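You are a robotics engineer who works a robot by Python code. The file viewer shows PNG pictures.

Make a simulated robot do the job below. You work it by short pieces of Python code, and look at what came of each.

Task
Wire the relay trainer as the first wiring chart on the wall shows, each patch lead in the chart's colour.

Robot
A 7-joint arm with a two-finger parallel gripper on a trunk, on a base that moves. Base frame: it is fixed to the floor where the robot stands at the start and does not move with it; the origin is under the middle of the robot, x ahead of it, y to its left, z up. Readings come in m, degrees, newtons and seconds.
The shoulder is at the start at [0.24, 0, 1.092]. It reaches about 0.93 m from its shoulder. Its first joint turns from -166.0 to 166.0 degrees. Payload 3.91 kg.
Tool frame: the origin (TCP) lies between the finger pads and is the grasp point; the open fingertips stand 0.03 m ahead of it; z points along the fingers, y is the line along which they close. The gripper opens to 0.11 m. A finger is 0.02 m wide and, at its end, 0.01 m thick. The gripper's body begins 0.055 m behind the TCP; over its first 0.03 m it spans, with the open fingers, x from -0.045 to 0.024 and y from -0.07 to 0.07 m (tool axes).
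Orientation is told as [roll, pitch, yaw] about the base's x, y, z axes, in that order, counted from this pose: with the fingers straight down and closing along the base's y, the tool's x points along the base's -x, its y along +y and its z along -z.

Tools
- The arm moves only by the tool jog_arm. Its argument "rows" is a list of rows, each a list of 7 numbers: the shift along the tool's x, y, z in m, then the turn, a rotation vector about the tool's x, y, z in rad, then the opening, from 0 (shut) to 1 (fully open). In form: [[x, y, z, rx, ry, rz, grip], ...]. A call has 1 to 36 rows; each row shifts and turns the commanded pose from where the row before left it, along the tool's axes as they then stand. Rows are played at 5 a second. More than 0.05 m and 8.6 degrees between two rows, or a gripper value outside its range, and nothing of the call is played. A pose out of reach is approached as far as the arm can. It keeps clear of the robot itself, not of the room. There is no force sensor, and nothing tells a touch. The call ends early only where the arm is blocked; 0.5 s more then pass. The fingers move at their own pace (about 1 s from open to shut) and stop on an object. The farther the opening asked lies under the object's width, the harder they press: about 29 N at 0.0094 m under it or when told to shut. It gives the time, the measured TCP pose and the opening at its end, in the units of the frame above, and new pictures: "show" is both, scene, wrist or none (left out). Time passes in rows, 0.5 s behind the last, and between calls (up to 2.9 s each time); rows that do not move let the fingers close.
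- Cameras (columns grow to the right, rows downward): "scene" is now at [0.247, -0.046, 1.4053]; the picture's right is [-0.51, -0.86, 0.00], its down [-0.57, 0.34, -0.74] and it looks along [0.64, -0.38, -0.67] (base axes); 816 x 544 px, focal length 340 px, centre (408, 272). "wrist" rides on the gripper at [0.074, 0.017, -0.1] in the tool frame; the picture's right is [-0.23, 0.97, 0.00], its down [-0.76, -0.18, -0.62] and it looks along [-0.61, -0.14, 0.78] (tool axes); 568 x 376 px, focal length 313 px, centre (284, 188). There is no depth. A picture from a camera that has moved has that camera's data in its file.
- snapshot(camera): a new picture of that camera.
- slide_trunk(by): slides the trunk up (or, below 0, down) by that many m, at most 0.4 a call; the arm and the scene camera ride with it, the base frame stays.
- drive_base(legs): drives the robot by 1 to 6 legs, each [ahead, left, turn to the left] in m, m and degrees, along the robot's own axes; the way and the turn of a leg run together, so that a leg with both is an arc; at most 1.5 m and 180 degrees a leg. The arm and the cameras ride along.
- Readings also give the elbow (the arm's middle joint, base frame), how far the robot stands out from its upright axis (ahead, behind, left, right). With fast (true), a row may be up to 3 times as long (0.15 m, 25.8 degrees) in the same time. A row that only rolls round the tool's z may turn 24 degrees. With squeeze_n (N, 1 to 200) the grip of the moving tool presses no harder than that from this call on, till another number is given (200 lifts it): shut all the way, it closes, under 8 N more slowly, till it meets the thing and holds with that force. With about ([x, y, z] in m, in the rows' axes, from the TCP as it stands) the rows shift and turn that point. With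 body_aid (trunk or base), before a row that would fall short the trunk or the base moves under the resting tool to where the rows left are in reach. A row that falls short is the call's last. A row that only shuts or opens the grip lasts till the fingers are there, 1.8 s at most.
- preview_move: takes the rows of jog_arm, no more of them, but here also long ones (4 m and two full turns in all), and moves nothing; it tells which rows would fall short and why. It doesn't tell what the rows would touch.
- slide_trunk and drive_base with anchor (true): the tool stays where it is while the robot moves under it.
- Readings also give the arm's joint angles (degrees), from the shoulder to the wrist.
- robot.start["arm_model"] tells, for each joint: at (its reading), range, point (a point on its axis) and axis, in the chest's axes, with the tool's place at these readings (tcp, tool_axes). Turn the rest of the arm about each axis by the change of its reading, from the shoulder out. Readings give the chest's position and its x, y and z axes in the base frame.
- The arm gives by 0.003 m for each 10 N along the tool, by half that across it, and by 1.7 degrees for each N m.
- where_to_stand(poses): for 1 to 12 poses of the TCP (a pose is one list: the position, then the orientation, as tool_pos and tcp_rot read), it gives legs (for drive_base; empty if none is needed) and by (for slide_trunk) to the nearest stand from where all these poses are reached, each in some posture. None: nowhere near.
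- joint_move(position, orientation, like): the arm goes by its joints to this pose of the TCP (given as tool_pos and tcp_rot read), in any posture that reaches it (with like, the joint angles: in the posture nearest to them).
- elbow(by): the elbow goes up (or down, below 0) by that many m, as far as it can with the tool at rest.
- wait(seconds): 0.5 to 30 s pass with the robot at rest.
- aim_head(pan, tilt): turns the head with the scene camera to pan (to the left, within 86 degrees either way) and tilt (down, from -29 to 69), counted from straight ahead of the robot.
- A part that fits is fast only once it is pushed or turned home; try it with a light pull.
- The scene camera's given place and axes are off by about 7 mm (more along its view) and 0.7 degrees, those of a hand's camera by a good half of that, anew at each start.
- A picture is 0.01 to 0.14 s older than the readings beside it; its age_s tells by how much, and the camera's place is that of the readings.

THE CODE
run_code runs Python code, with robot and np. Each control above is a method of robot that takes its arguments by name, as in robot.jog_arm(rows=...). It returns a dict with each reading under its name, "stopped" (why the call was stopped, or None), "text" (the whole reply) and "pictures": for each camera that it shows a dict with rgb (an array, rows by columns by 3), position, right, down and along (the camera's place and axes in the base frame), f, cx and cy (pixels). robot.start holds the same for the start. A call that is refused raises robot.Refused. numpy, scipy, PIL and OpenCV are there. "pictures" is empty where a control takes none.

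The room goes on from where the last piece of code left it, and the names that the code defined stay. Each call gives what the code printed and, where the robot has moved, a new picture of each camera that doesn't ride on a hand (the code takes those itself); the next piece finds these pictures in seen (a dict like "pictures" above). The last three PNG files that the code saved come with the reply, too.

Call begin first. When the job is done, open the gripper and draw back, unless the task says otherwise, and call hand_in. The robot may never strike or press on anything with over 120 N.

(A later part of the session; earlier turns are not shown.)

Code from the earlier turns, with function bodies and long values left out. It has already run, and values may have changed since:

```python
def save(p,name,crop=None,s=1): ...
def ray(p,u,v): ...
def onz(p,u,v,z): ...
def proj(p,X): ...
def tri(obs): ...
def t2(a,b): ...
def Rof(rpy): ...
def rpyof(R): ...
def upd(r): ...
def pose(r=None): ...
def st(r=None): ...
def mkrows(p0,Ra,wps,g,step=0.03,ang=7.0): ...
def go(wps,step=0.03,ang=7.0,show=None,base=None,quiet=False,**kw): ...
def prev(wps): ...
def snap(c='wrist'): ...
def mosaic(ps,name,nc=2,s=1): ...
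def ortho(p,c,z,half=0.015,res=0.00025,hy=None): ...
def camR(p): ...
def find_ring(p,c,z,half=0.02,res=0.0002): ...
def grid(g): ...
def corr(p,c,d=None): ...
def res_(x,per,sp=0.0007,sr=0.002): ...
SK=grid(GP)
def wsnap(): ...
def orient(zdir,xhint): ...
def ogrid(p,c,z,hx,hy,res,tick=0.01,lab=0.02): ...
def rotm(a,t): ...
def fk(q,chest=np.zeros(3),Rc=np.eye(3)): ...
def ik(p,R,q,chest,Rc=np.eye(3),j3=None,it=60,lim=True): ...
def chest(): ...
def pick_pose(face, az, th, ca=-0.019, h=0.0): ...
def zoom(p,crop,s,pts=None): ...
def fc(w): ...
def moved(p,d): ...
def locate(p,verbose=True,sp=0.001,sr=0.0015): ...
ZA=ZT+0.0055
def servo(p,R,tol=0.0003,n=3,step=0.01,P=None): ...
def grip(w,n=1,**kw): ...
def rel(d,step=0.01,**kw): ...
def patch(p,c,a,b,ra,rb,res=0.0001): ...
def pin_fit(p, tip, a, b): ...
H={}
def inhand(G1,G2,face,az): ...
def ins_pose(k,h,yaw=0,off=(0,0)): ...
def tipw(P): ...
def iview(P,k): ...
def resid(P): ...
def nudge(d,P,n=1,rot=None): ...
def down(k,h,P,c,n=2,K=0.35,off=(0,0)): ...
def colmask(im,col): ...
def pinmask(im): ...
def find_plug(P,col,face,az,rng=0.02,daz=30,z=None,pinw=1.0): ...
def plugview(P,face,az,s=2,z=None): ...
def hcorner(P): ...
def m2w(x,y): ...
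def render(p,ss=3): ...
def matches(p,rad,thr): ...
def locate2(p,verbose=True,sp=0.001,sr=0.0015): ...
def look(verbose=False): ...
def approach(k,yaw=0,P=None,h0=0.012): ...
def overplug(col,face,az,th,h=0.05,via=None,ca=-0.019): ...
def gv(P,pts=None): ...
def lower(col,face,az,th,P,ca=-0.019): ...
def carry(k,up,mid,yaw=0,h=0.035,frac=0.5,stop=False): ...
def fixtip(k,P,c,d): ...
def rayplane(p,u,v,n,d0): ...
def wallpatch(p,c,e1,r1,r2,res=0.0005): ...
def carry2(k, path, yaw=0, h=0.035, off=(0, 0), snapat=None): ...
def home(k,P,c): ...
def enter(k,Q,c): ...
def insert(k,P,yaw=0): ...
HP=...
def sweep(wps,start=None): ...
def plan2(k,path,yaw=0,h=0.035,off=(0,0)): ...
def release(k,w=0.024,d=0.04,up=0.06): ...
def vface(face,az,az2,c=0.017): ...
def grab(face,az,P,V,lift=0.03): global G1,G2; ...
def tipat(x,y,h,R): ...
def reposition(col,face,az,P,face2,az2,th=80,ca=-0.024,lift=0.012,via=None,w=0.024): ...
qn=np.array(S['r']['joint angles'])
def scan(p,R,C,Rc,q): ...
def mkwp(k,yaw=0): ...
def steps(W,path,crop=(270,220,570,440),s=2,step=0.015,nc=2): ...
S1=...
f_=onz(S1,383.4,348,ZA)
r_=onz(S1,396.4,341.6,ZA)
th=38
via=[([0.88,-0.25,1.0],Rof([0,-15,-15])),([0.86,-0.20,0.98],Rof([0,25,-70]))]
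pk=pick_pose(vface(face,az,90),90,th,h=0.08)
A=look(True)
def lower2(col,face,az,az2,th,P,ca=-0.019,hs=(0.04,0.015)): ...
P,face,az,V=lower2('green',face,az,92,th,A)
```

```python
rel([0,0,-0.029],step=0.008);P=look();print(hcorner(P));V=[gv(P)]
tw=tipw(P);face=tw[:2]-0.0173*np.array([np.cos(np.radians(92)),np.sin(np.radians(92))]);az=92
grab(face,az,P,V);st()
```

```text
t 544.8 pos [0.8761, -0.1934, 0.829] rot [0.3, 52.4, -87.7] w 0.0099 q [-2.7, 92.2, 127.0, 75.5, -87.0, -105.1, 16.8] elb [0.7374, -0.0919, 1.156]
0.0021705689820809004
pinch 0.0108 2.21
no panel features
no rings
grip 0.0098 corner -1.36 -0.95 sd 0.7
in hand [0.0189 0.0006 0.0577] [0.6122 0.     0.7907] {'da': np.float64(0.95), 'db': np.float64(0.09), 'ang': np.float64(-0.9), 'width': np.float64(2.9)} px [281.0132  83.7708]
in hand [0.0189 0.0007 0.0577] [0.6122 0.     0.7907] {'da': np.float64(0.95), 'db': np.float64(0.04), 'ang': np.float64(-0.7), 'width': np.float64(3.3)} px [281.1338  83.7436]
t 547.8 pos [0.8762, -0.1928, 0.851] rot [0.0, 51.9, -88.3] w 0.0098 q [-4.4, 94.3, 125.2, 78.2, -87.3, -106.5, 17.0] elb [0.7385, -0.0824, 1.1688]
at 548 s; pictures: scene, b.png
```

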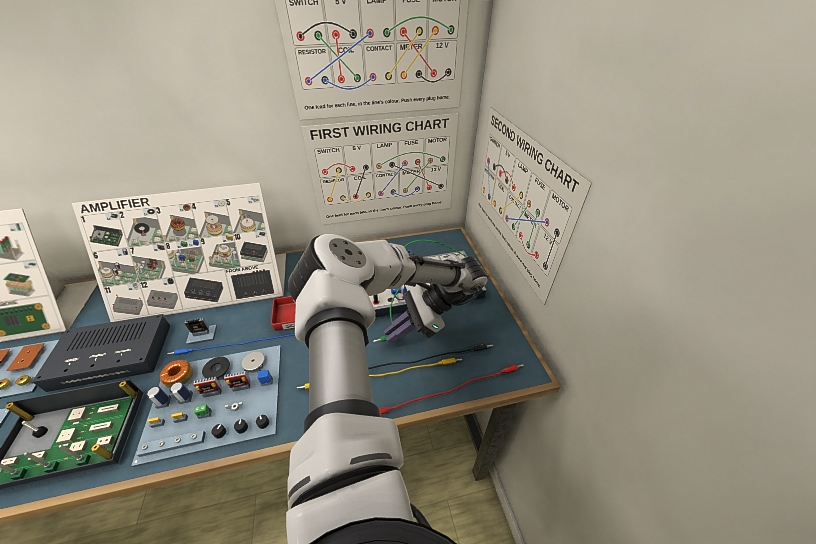

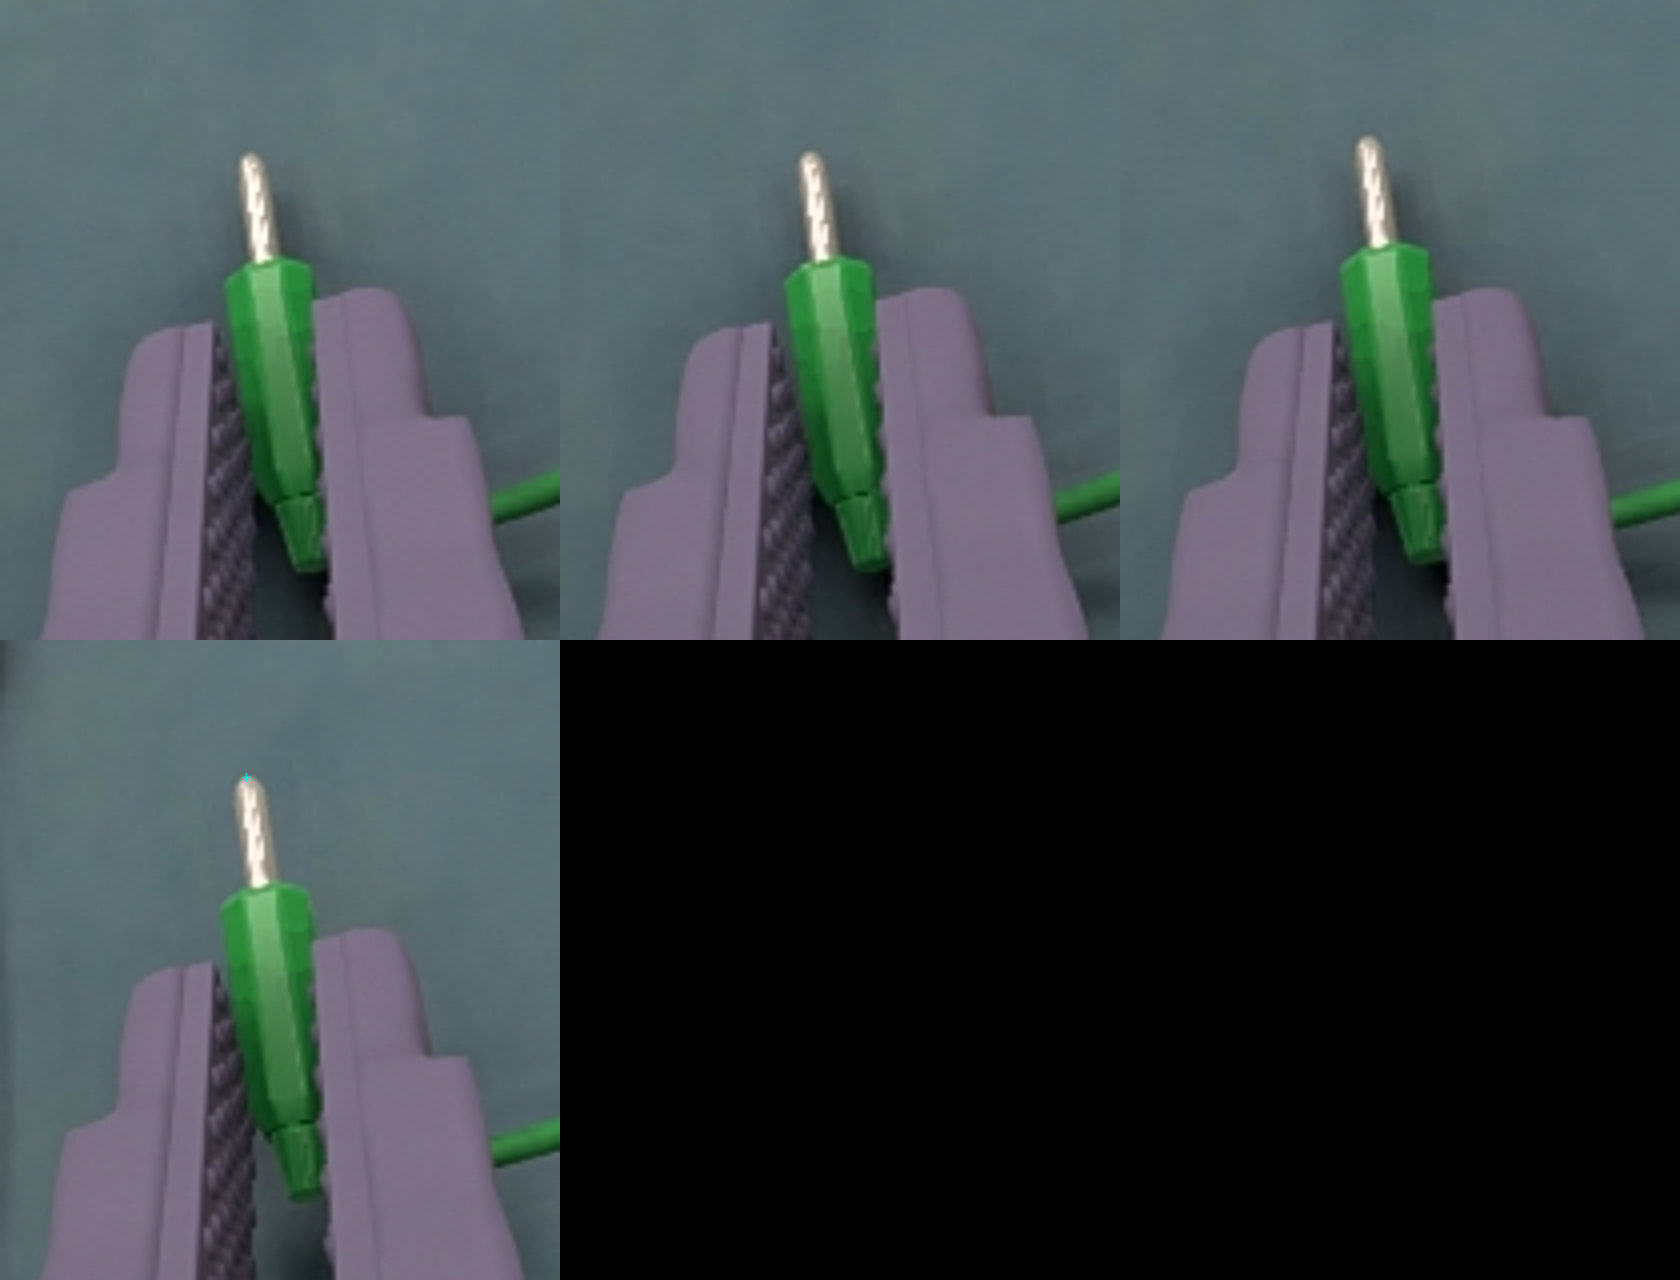

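```python
path=[([0.872,-0.23,0.89],0.12),([0.895,-0.33,0.93],0.6),([0.985,-0.40,0.945],0.97)]
plan2('B8',path,0);print(HP)
```

```text
max x 1.045 min y -0.475 min z 0.848 max y by poster None
every row is in reach
[[-0.047 -0.072 -0.055]
 [-0.047 -0.072 -0.11 ]
 [-0.047  0.072 -0.055]
 [-0.047  0.072 -0.11 ]
 [ 0.026 -0.072 -0.055]
 [ 0.026 -0.072 -0.11 ]
 [ 0.026  0.072 -0.055]
 [ 0.026  0.072 -0.11 ]
 [ 0.054 -0.005 -0.127]
 [ 0.054 -0.005 -0.09 ]
 [ 0.054  0.035 -0.127]
 [ 0.054  0.035 -0.09 ]
 [ 0.098 -0.005 -0.127]
 [ 0.098 -0.005 -0.09 ]
 [ 0.098  0.035 -0.127]
 [ 0.098  0.035 -0.09 ]
 [-0.06  -0.06  -0.16 ]
 [-0.06  -0.06  -0.25 ]
 [-0.06   0.06  -0.16 ]
 [-0.06   0.06  -0.25 ]
 [ 0.06  -0.06  -0.16 ]
 [ 0.06  -0.06  -0.25 ]
 [ 0.06   0.06  -0.16 ]
 [ 0.06   0.06  -0.25 ]]
at 548 s; pictures: scene
```

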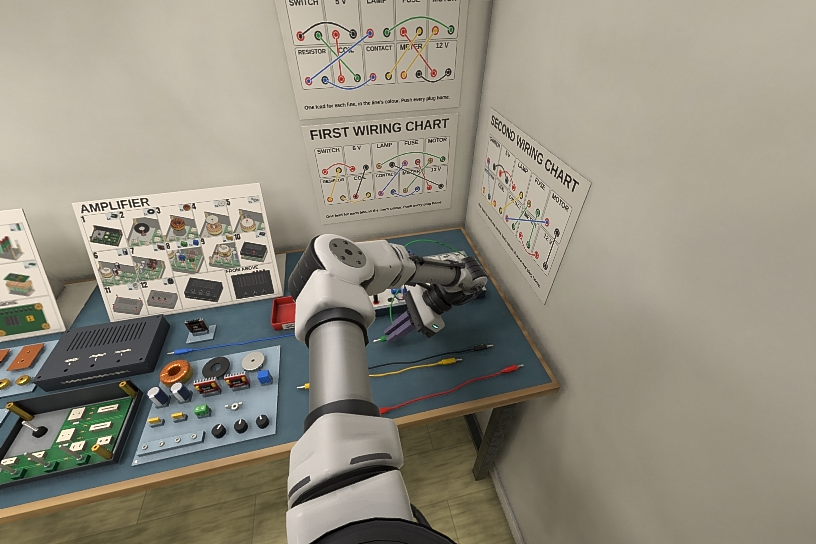

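```python
path=[([0.872,-0.215,0.89],0.18),([0.895,-0.315,0.93],0.65),([0.985,-0.395,0.945],0.98)]
plan2('B8',path,0);B=carry2('B8',path,0)
```

```text
max x 1.045 min y -0.469 min z 0.848 max y by poster None
every row is in reach
every row is in reach
t 549.1 pos [0.8673, -0.2143, 0.9089] rot [13.4, 37.3, -66.0] w 0.0098 q [-10.6, 101.9, 116.9, 87.2, -93.8, -102.3, -1.3] elb [0.731, -0.0449, 1.2151]
t 551.2 pos [0.8778, -0.3105, 0.9435] rot [17.0, -8.1, -31.8] w 0.0098 q [-16.3, 104.0, 105.5, 99.0, -84.4, -80.9, -52.5] elb [0.7268, -0.0133, 1.2383]
t 553.2 pos [0.9659, -0.3939, 0.9456] rot [2.1, -36.3, -2.5] w 0.0098 q [-7.8, 98.5, 106.6, 87.7, -61.5, -70.3, -87.6] elb [0.7345, -0.0653, 1.206]
t 554.4 pos [1.04, -0.3941, 0.9303] rot [0.2, -37.7, -0.2] w 0.0098 q [-3.6, 93.8, 106.7, 70.5, -61.0, -63.8, -79.1] elb [0.7386, -0.0892, 1.1768]
10 of 10 features; corr [ 0.04 -0.09 -0.86  0.56  0.94  1.  ] sd [0.18 0.26 0.28]
at 555 s; pictures: scene, b.png, a.png, c.png
```

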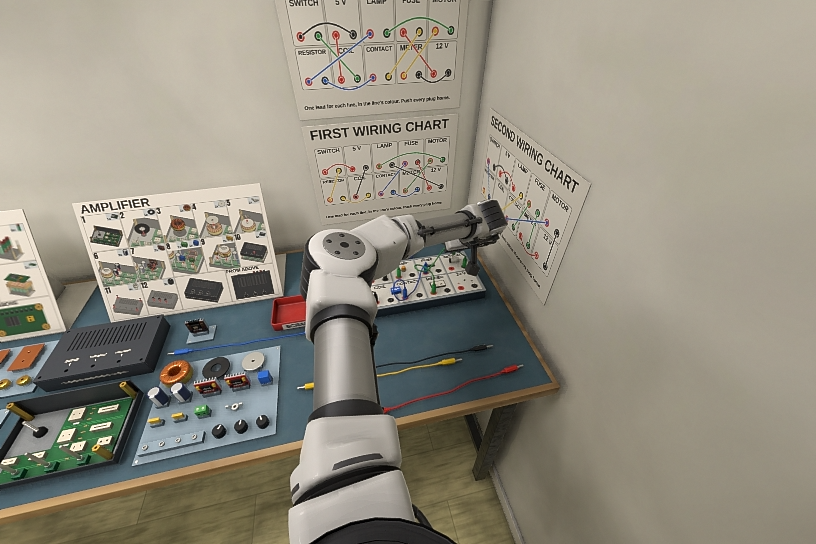

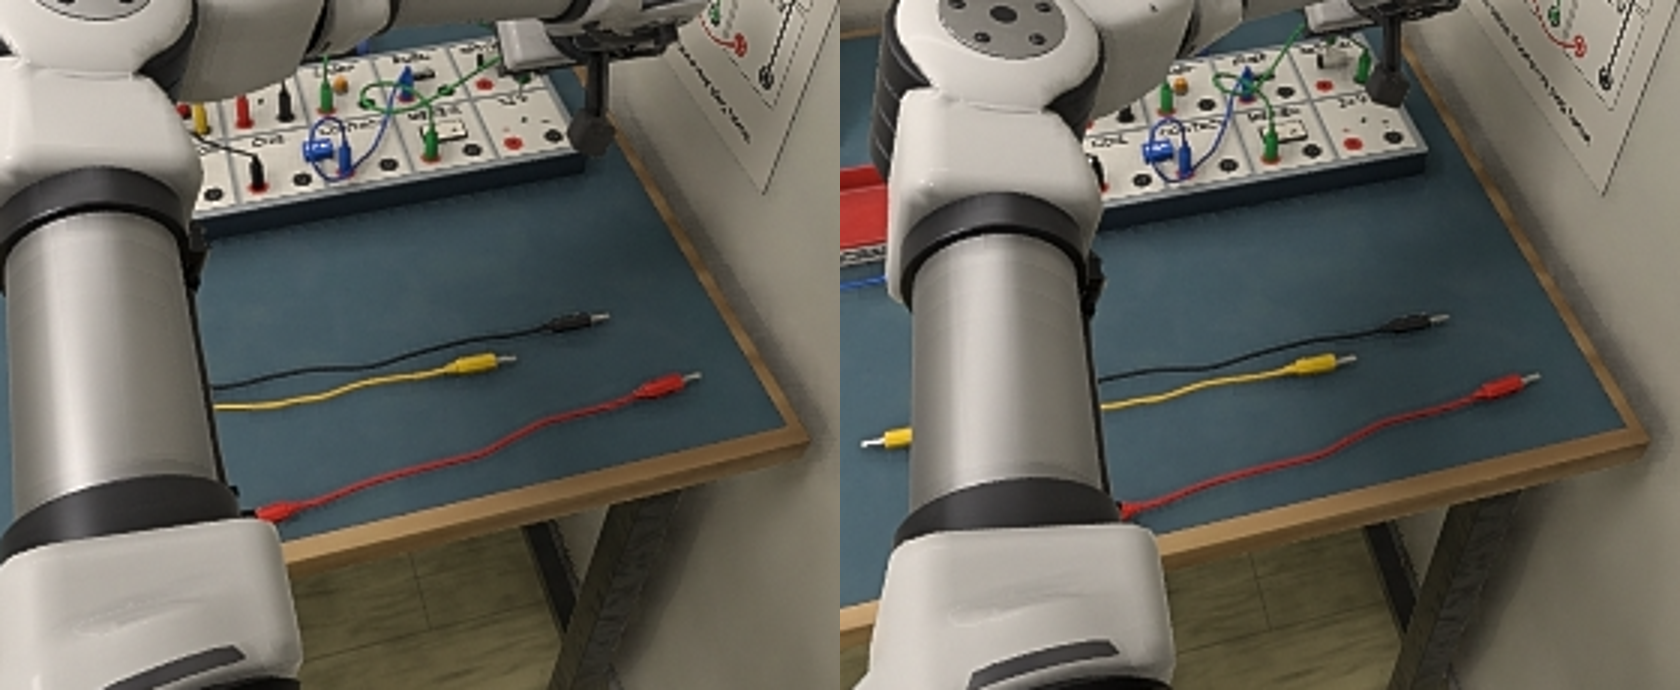

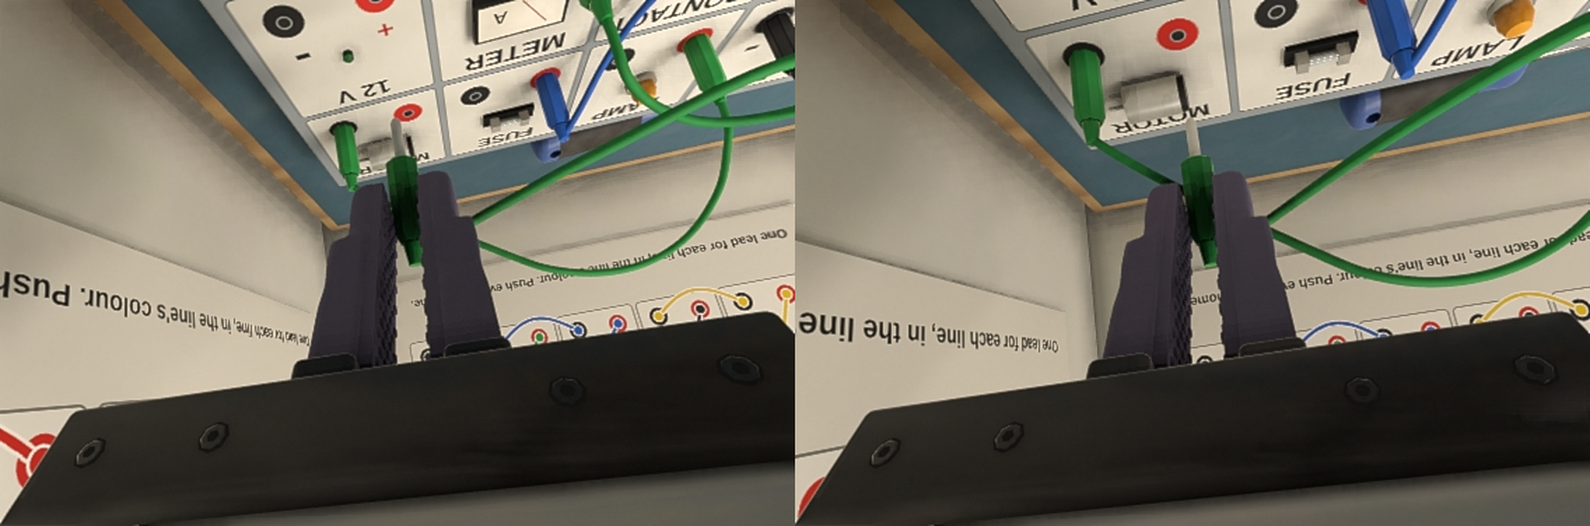

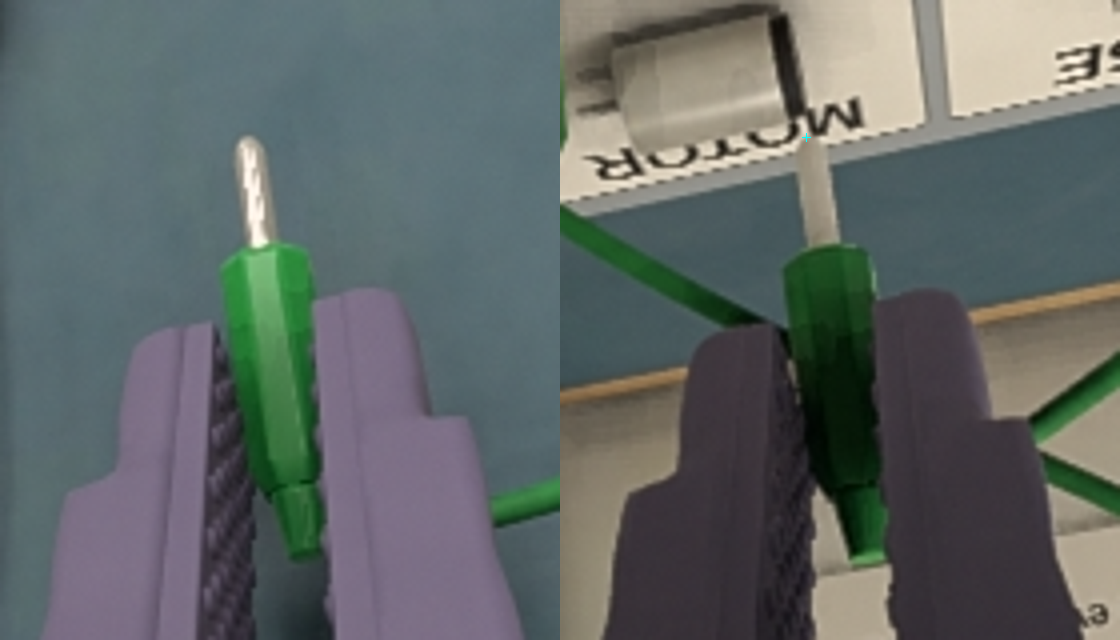

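```python
H['tip'][1]+=0.0003
Q,c,ok=insert('B8',B,0)
print(ok);save(Q,'a.png',s=2)
```

```text
tip at [-0.01 -0.25 10.47] axis [-0.13 -0.14] 12
h 7.0: tip at [ 0.24 -0.33  6.69] cmd [0. 0. 7.] axis [-0.09 -0.18] 11 rings, w 0.0098
h 3.0: tip at [ 0.47 -0.08  3.41] cmd [0. 0. 3.] axis [-0.12 -0.15] 10 rings, w 0.0098
h -4.0: tip at [-0.06  0.22 -4.06] cmd [ 0.  0. -4.] axis [ 0.04 -0.2 ] 12 rings, w 0.0098
h -11.0: tip at [ 0.02  0.2  -6.8 ] cmd [  0.   0. -11.] axis [ 0.08 -0.18] 12 rings, w 0.0098
h -17.0: tip at [  0.06   0.22 -11.46] cmd [  0.   0. -17.] axis [-0.05 -0.24] 12 rings, w 0.0098
h -22.5: tip at [  0.21   0.22 -13.21] cmd [  0.    0.  -22.5] axis [ 0.31 -0.17] 12 rings, w 0.0098
large lag
h -14.0: tip at [  0.13   0.22 -13.4 ] cmd [  0.     0.   -14.01] axis [-0.11 -0.16] 12 rings, w 0.0098
NOT SURE
False
at 562 s; pictures: scene, b.png, c.png, a.png
```

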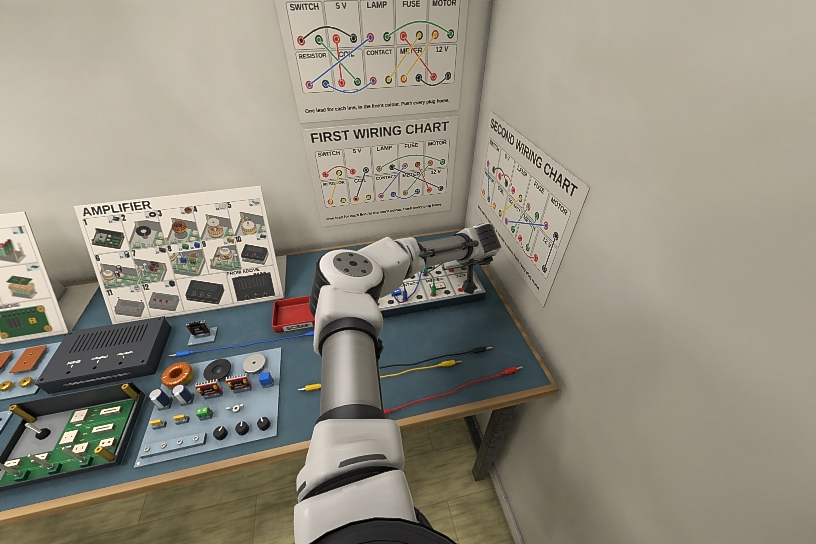

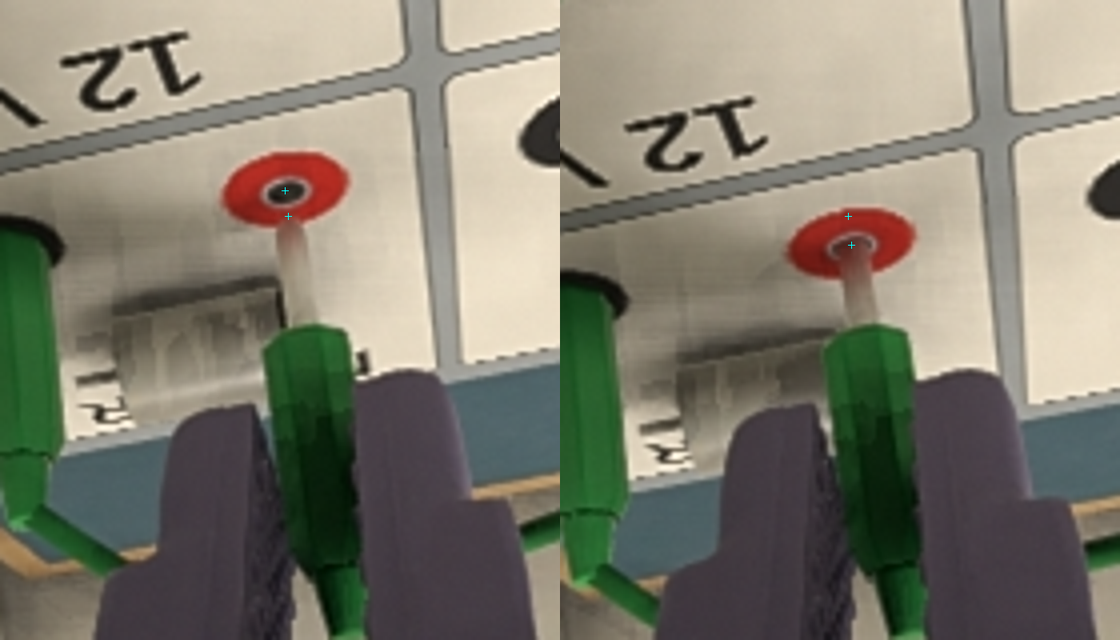

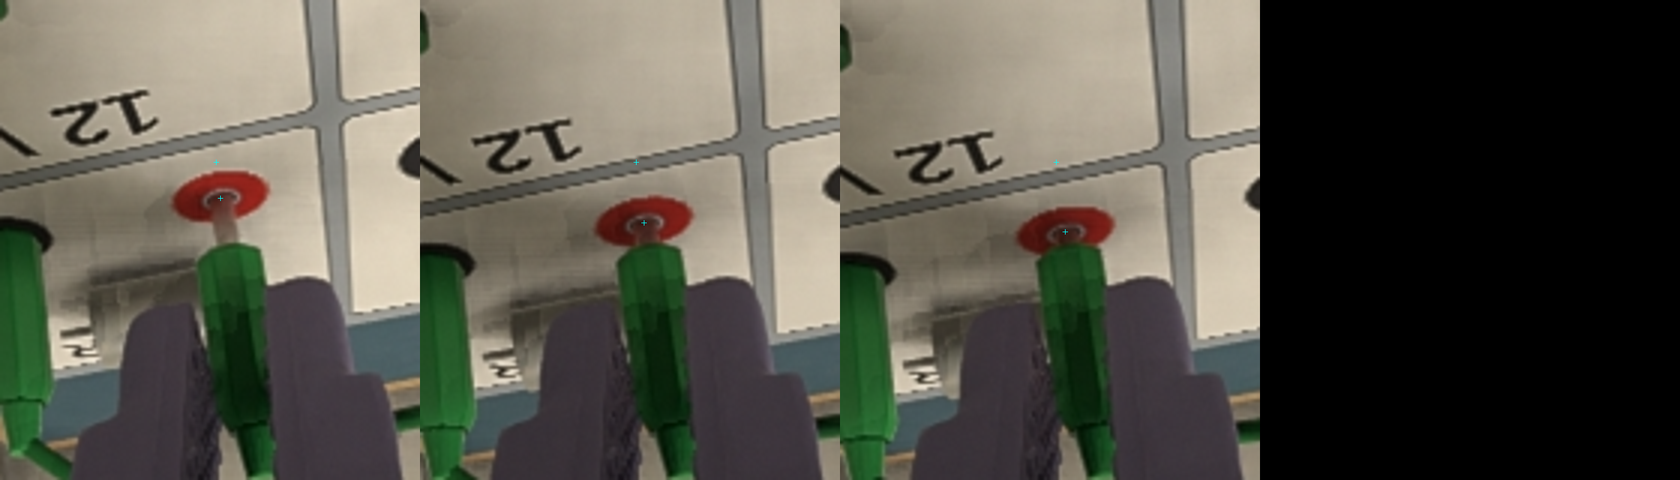

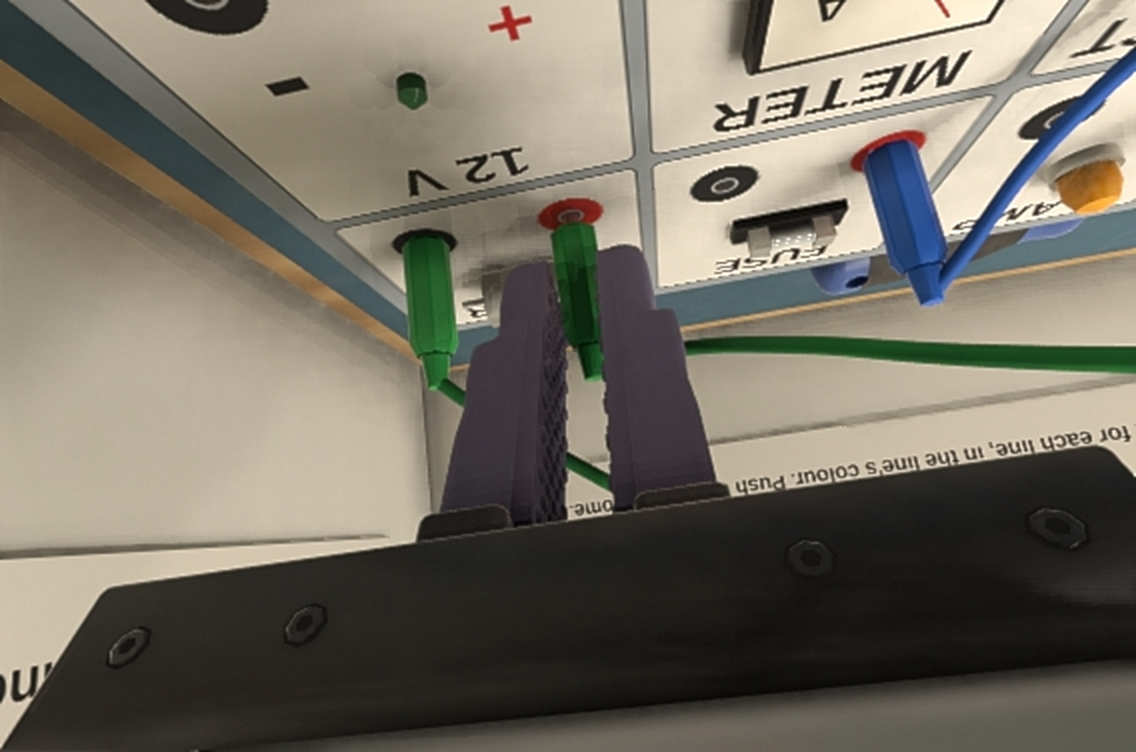

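```python
nudge([-0.0007,0.0003,0],Q,2);Q=look();print(np.round((tipw(Q)-SK['B8'])*1000,2))
V=[];zs=[]
for h in (-0.019,-0.0215,-0.0235,-0.0255,-0.0272):
    Q,c=down('B8',h,Q,c,n=2,K=0);z=(tipw(Q)-SK['B8'])[2];zs.append(z);V.append(iview(Q,'B8'))
    if z-h>0.0105: print('lag');break
Q,c=down('B8',zs[-1]-0.0008,Q,c,n=2,K=0);mosaic(V[-4:],'c.png',nc=4,s=0.6)
```

```text
[  0.11   0.22 -13.41]
h -19.0: tip at [  0.16   0.24 -13.38] cmd [  0.   0. -19.] axis [ 0.02 -0.2 ] 12 rings, w 0.0098
h -21.5: tip at [  0.17   0.22 -13.36] cmd [  0.    0.  -21.5] axis [ 0.26 -0.24] 12 rings, w 0.0098
h -23.5: tip at [  0.19   0.21 -13.39] cmd [  0.    0.  -23.5] axis [ 0.48 -0.24] 11 rings, w 0.0098
h -25.5: tip at [  0.19   0.2  -16.77] cmd [  0.    0.  -25.5] axis [ 0.42 -0.21] 13 rings, w 0.0098
h -27.2: tip at [  0.23   0.23 -17.78] cmd [  0.    0.  -27.2] axis [ 0.46 -0.19] 11 rings, w 0.0098
h -18.6: tip at [  0.1    0.22 -17.76] cmd [  0.     0.   -18.58] axis [ 0.08 -0.21] 11 rings, w 0.0098
at 566 s; pictures: scene, c.png
```

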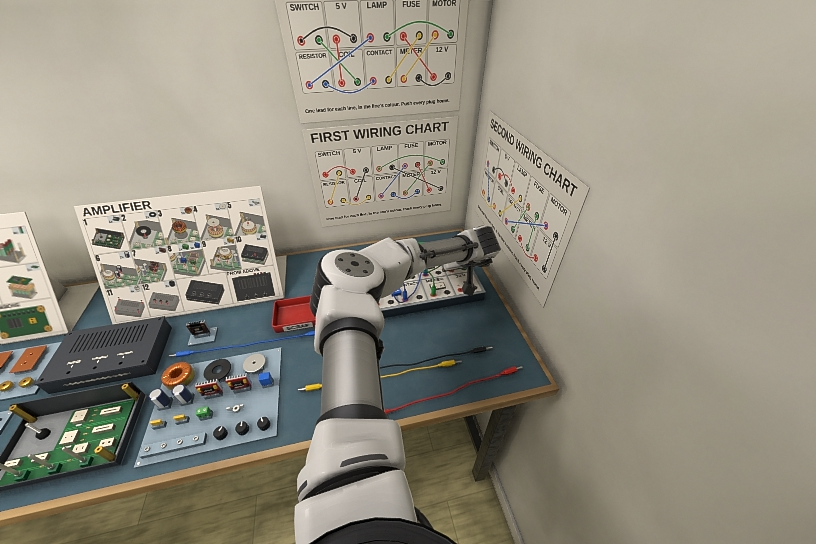

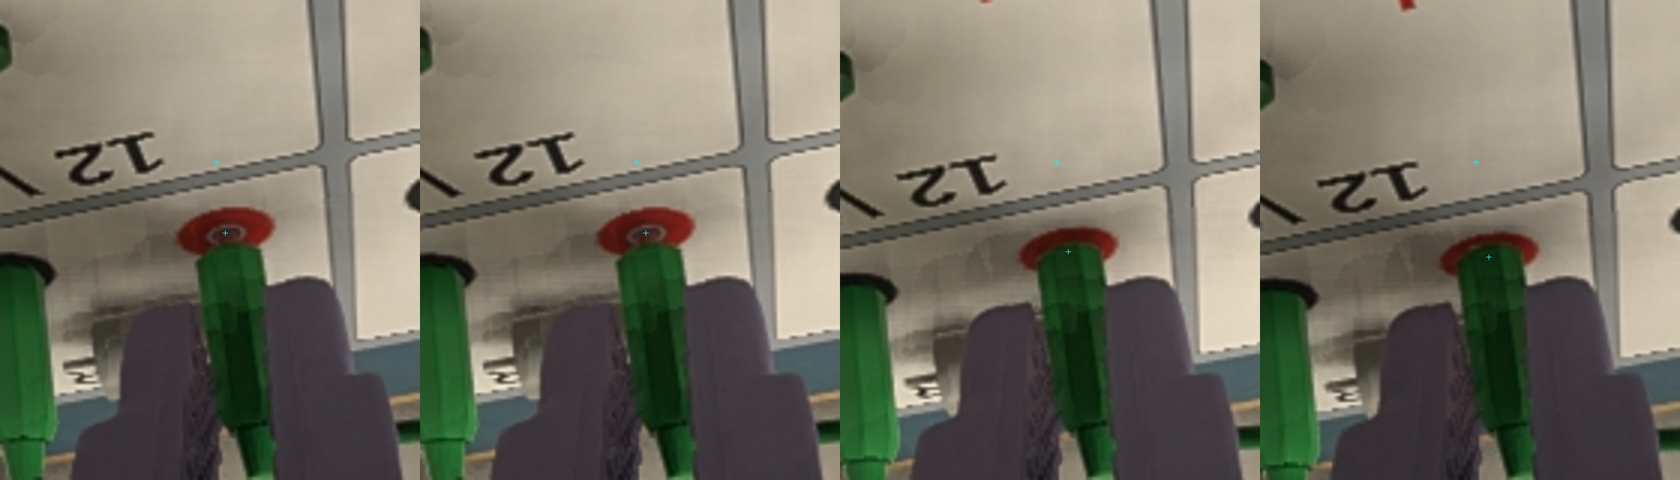

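```python
Q,c=down('B8',-0.0288,Q,c,n=3,K=0);z=(tipw(Q)-SK['B8'])[2];V=[iview(Q,'B8')]
Q,c=down('B8',z-0.0008,Q,c,n=2,K=0);V.append(iview(Q,'B8'));mosaic(V,'c.png',nc=2,s=0.8)
release('B8');S1=snap('scene');save(zoom(S1,(290,200,560,410),5),'b.png')
```

```text
h -28.8: tip at [  0.17   0.21 -17.77] cmd [  0.    0.  -28.8] axis [ 0.38 -0.25] 11 rings, w 0.0098
h -18.6: tip at [  0.24   0.25 -17.78] cmd [  0.     0.   -18.57] axis [ 0.12 -0.18] 11 rings, w 0.0098
t 572.7 pos [1.0051, -0.3929, 0.9673] rot [-0.2, -37.9, 0.3] w 0.0237 q [-7.7, 95.3, 102.4, 81.0, -58.9, -69.9, -83.0] elb [0.7352, -0.0674, 1.1945]
at 573 s; pictures: scene, c.png, a.png, b.png
```

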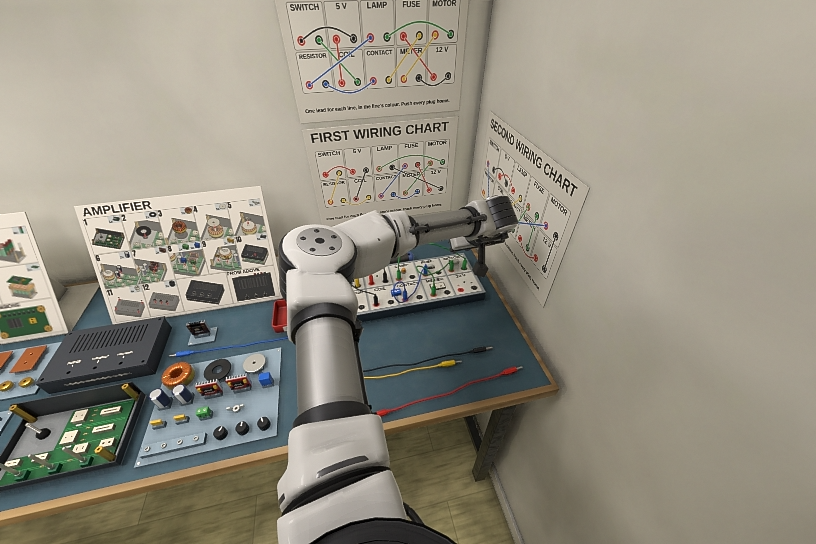

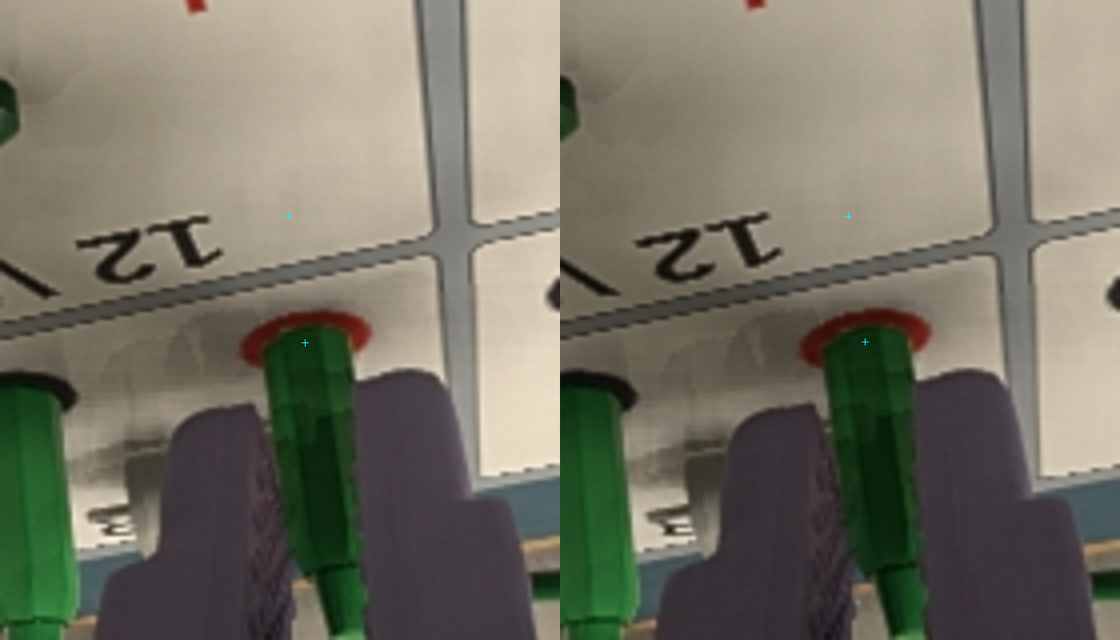

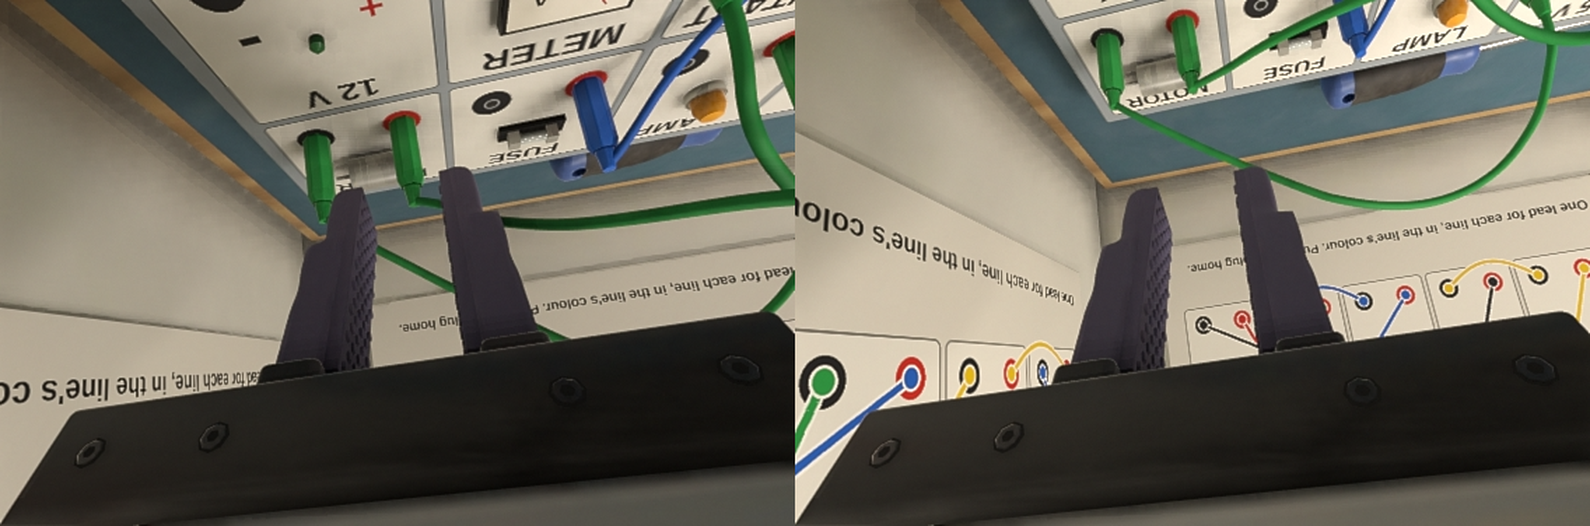

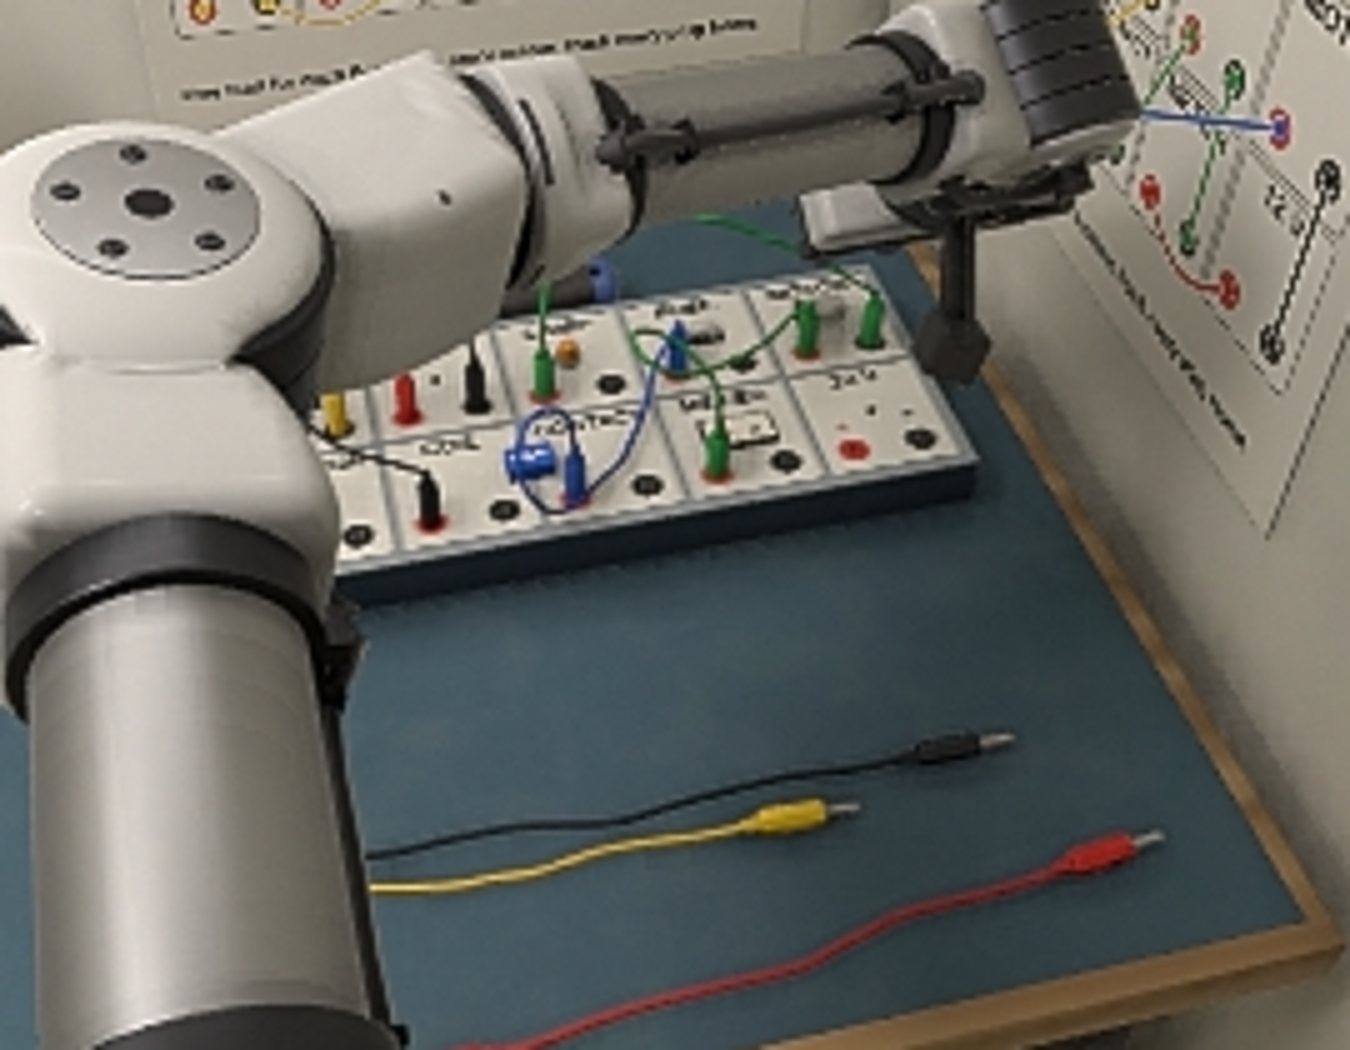

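```python
w1=([0.93,-0.34,1.02],Rof([0,0,10]));sweep([w1]);go([w1]);T1=look(True);save(T1,'b.png',s=2.5)
th=42;face=np.array([0.743,-0.434]);az=-87
via=[([0.87,-0.34,1.0],Rof([0,15,45])),([0.80,-0.37,0.95],Rof([0,35,75]))]
wps=via+[pick_pose(face,az,th,h=0.05),pick_pose(face,az,th,h=0.0)]
sweep(wps);prev(wps);C,Rc=chest()
for x in scan(*wps[-1],C,Rc,qn):print(x)
```

```text
max x 1.009 min y -0.465 min z 0.978 max y by poster None
t 574.5 pos [0.9302, -0.3396, 1.0169] rot [-0.2, 0.3, 9.7] w 0.0237 q [-12.4, 96.1, 88.7, 74.4, -95.8, -92.8, -72.2] elb [0.7347, -0.0396, 1.2028]
28 of 28 features; corr [ 0.7  -0.89  0.14 -0.71 -0.36  0.15] sd [0.22 0.26 0.18]
max x 1.008 min y -0.415 min z 0.831 max y by poster None
every row is in reach
(30, np.float64(0.808), np.float64(24.1), [-3, 7, 30, 116, -43, -91, -134])
(35, np.float64(0.808), np.float64(24.5), [-8, 7, 35, 116, -43, -90, -134])
(40, np.float64(0.808), np.float64(25.0), [-12, 7, 40, 116, -44, -90, -135])
(45, np.float64(0.808), np.float64(25.6), [-17, 8, 45, 116, -44, -89, -135])
(50, np.float64(0.809), np.float64(26.3), [-21, 9, 50, 116, -45, -89, -136])
(55, np.float64(0.81), np.float64(27.0), [-26, 9, 55, 116, -46, -88, -137])
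(60, np.float64(0.811), np.float64(28.0), [-30, 11, 60, 116, -46, -87, -138])
(65, np.float64(0.813), np.float64(29.3), [-34, 12, 65, 116, -47, -86, -139])
(70, np.float64(0.816), np.float64(30.9), [-38, 14, 70, 116, -49, -84, -140])
(75, np.float64(0.82), np.float64(29.8), [-41, 17, 75, 116, -50, -82, -142])
(80, np.float64(0.827), np.float64(27.3), [-43, 21, 80, 116, -52, -79, -145])
(85, np.float64(0.84), np.float64(24.0), [-45, 26, 85, 116, -55, -74, -148])
(90, np.float64(0.861), np.float64(19.9), [-46, 33, 90, 116, -58, -68, -152])
(95, np.float64(0.892), np.float64(15.0), [-45, 42, 95, 116, -61, -61, -157])
(100, np.float64(0.935), np.float64(9.6), [-43, 52, 100, 116, -65, -52, -162])
(105, np.float64(0.984), np.float64(3.9), [-41, 62, 105, 116, -67, -43, -168])
(135, np.float64(1.23), np.float64(12.0), [-17, 105, 135, 116, -140, 8, -130])
(140, np.float64(1.252), np.float64(7.0), [-12, 109, 140, 116, -122, 12, -153])
(145, np.float64(0.808), np.float64(2.0), [-122, -7, 145, 116, -38, -95, -128])
at 575 s; pictures: scene, b.png
```

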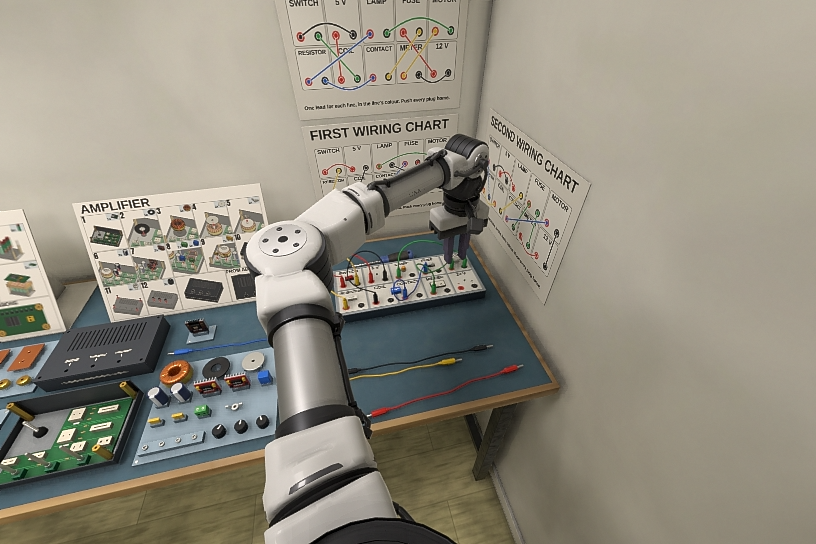

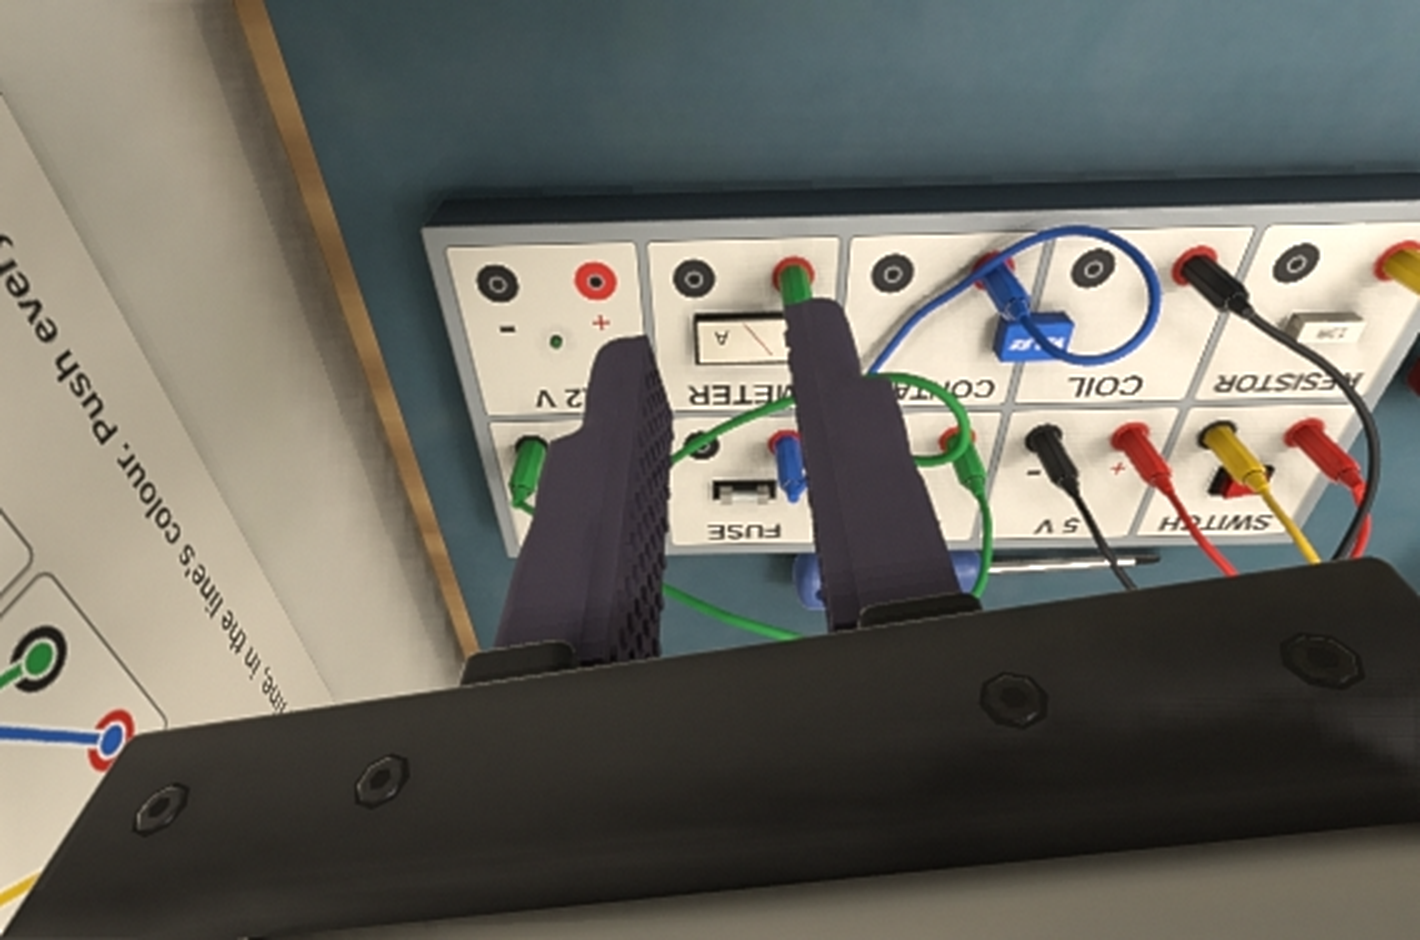

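```python
for dx,dy,a2 in [(0,0,-97),(-0.04,0,-90),(-0.06,0,-87),(-0.04,0,-95)]:
  for h in (0,0.05):
    print(dx,dy,a2,h,[(x[0],float(x[1]),float(x[2]),x[3][5]) for x in scan(*pick_pose(face,a2,th,h=h),C+[dx,dy,0],Rc,qn) if x[1]>1.0])
```

```text
0 0 -97 0 [(105, 1.013, 22.8, -41), (110, 1.058, 22.4, -32), (115, 1.101, 23.8, -24), (120, 1.14, 27.0, -17), (125, 1.174, 22.0, -11), (130, 1.204, 0.0, -7)]
0 0 -97 0.05 [(100, 1.032, 18.6, -45), (105, 1.079, 18.5, -36), (110, 1.125, 20.1, -28), (115, 1.167, 24.6, -20), (120, 1.204, 24.5, -14), (125, 1.236, 13.7, -9)]
-0.04 0 -90 0 [(105, 1.025, 15.8, -37), (110, 1.066, 14.6, -29), (115, 1.106, 14.9, -22), (120, 1.143, 17.8, -15), (125, 1.175, 22.0, -9), (130, 1.203, 0.3, -4)]
-0.04 0 -90 0.05 [(100, 1.043, 12.1, -41), (105, 1.087, 11.3, -34), (110, 1.129, 11.8, -26), (115, 1.169, 14.6, -19), (120, 1.204, 22.6, -12), (125, 1.234, 19.2, -7)]
-0.06 0 -87 0 [(105, 1.032, 13.0, -35), (110, 1.071, 11.7, -28), (115, 1.109, 11.6, -21), (120, 1.144, 13.8, -14), (125, 1.175, 22.0, -8), (130, 1.202, 1.3, -4)]
-0.06 0 -87 0.05 [(95, 1.008, 11.2, -47), (100, 1.049, 9.5, -40), (105, 1.091, 8.5, -32), (110, 1.132, 8.7, -25), (115, 1.169, 10.9, -18), (120, 1.203, 18.0, -12), (125, 1.233, 19.5, -7)]
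-0.04 0 -95 0 [(105, 1.035, 26.7, -38), (110, 1.074, 28.1, -31), (115, 1.111, 31.8, -24), (120, 1.145, 27.0, -18), (125, 1.175, 22.0, -13)]
-0.04 0 -95 0.05 [(95, 1.012, 22.2, -49), (100, 1.052, 22.3, -42), (105, 1.093, 23.6, -35), (110, 1.133, 26.8, -28), (115, 1.17, 30.3, -21), (120, 1.203, 24.6, -16), (125, 1.232, 6.2, -13)]
at 575 s; pictures: none, as the robot has not moved
```

```python
via=[([0.87,-0.34,1.0],Rof([0,15,45])),([0.80,-0.37,0.95],Rof([0,35,70]))]
A,face,az=overplug('red',vface(face,az,-97),-97,th,h=0.05,via=via)
P,face,az,V=lower2('red',face,az,-96,th,A,hs=(0.015,));st()
```

```text
t 576.2 pos [0.8702, -0.3397, 1.0016] rot [0.2, 14.8, 45.5] w 0.0237 q [-19.8, 91.3, 85.4, 85.3, -104.8, -89.4, -111.5] elb [0.7273, 0.0113, 1.1691]
t 577.7 pos [0.7983, -0.3718, 0.9485] rot [0.0, 35.1, 69.9] w 0.0237 q [-30.8, 78.8, 87.0, 104.0, -102.0, -68.1, -139.0] elb [0.6969, 0.069, 1.0893]
t 578.9 pos [0.7984, -0.3715, 0.9487] rot [0.0, 35.1, 69.8] w 0.0237 q [-30.3, 90.5, 97.3, 103.8, -113.2, -56.0, -134.3] elb [0.7033, 0.0707, 1.1621]
t 580.2 pos [0.7453, -0.4001, 0.8799] rot [-0.2, 48.1, 83.1] w 0.0237 q [-34.3, 83.6, 108.4, 115.0, -95.8, -30.5, -153.8] elb [0.6911, 0.0897, 1.1099]
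no panel features
no rings
plug red score 1.29 [ 0.7413 -0.433 ] -86.0
t 581.3 pos [0.744, -0.3969, 0.8447] rot [-0.2, 48.0, 83.5] w 0.0237 q [-34.3, 80.4, 111.5, 113.2, -92.7, -28.8, -152.8] elb [0.6872, 0.0923, 1.0884]
plug red score 1.29 [ 0.7422 -0.4336] -85.5
plug red score 1.30 [ 0.7428 -0.4318] -86.5
corner height 2.43 0
t 582.2 pos [0.7429, -0.3981, 0.8317] rot [-0.2, 48.0, 83.9] w 0.0237 q [-33.7, 79.5, 113.4, 112.1, -91.0, -27.0, -153.3] elb [0.6864, 0.087, 1.0809]
at 582 s; pictures: scene, a.png
```

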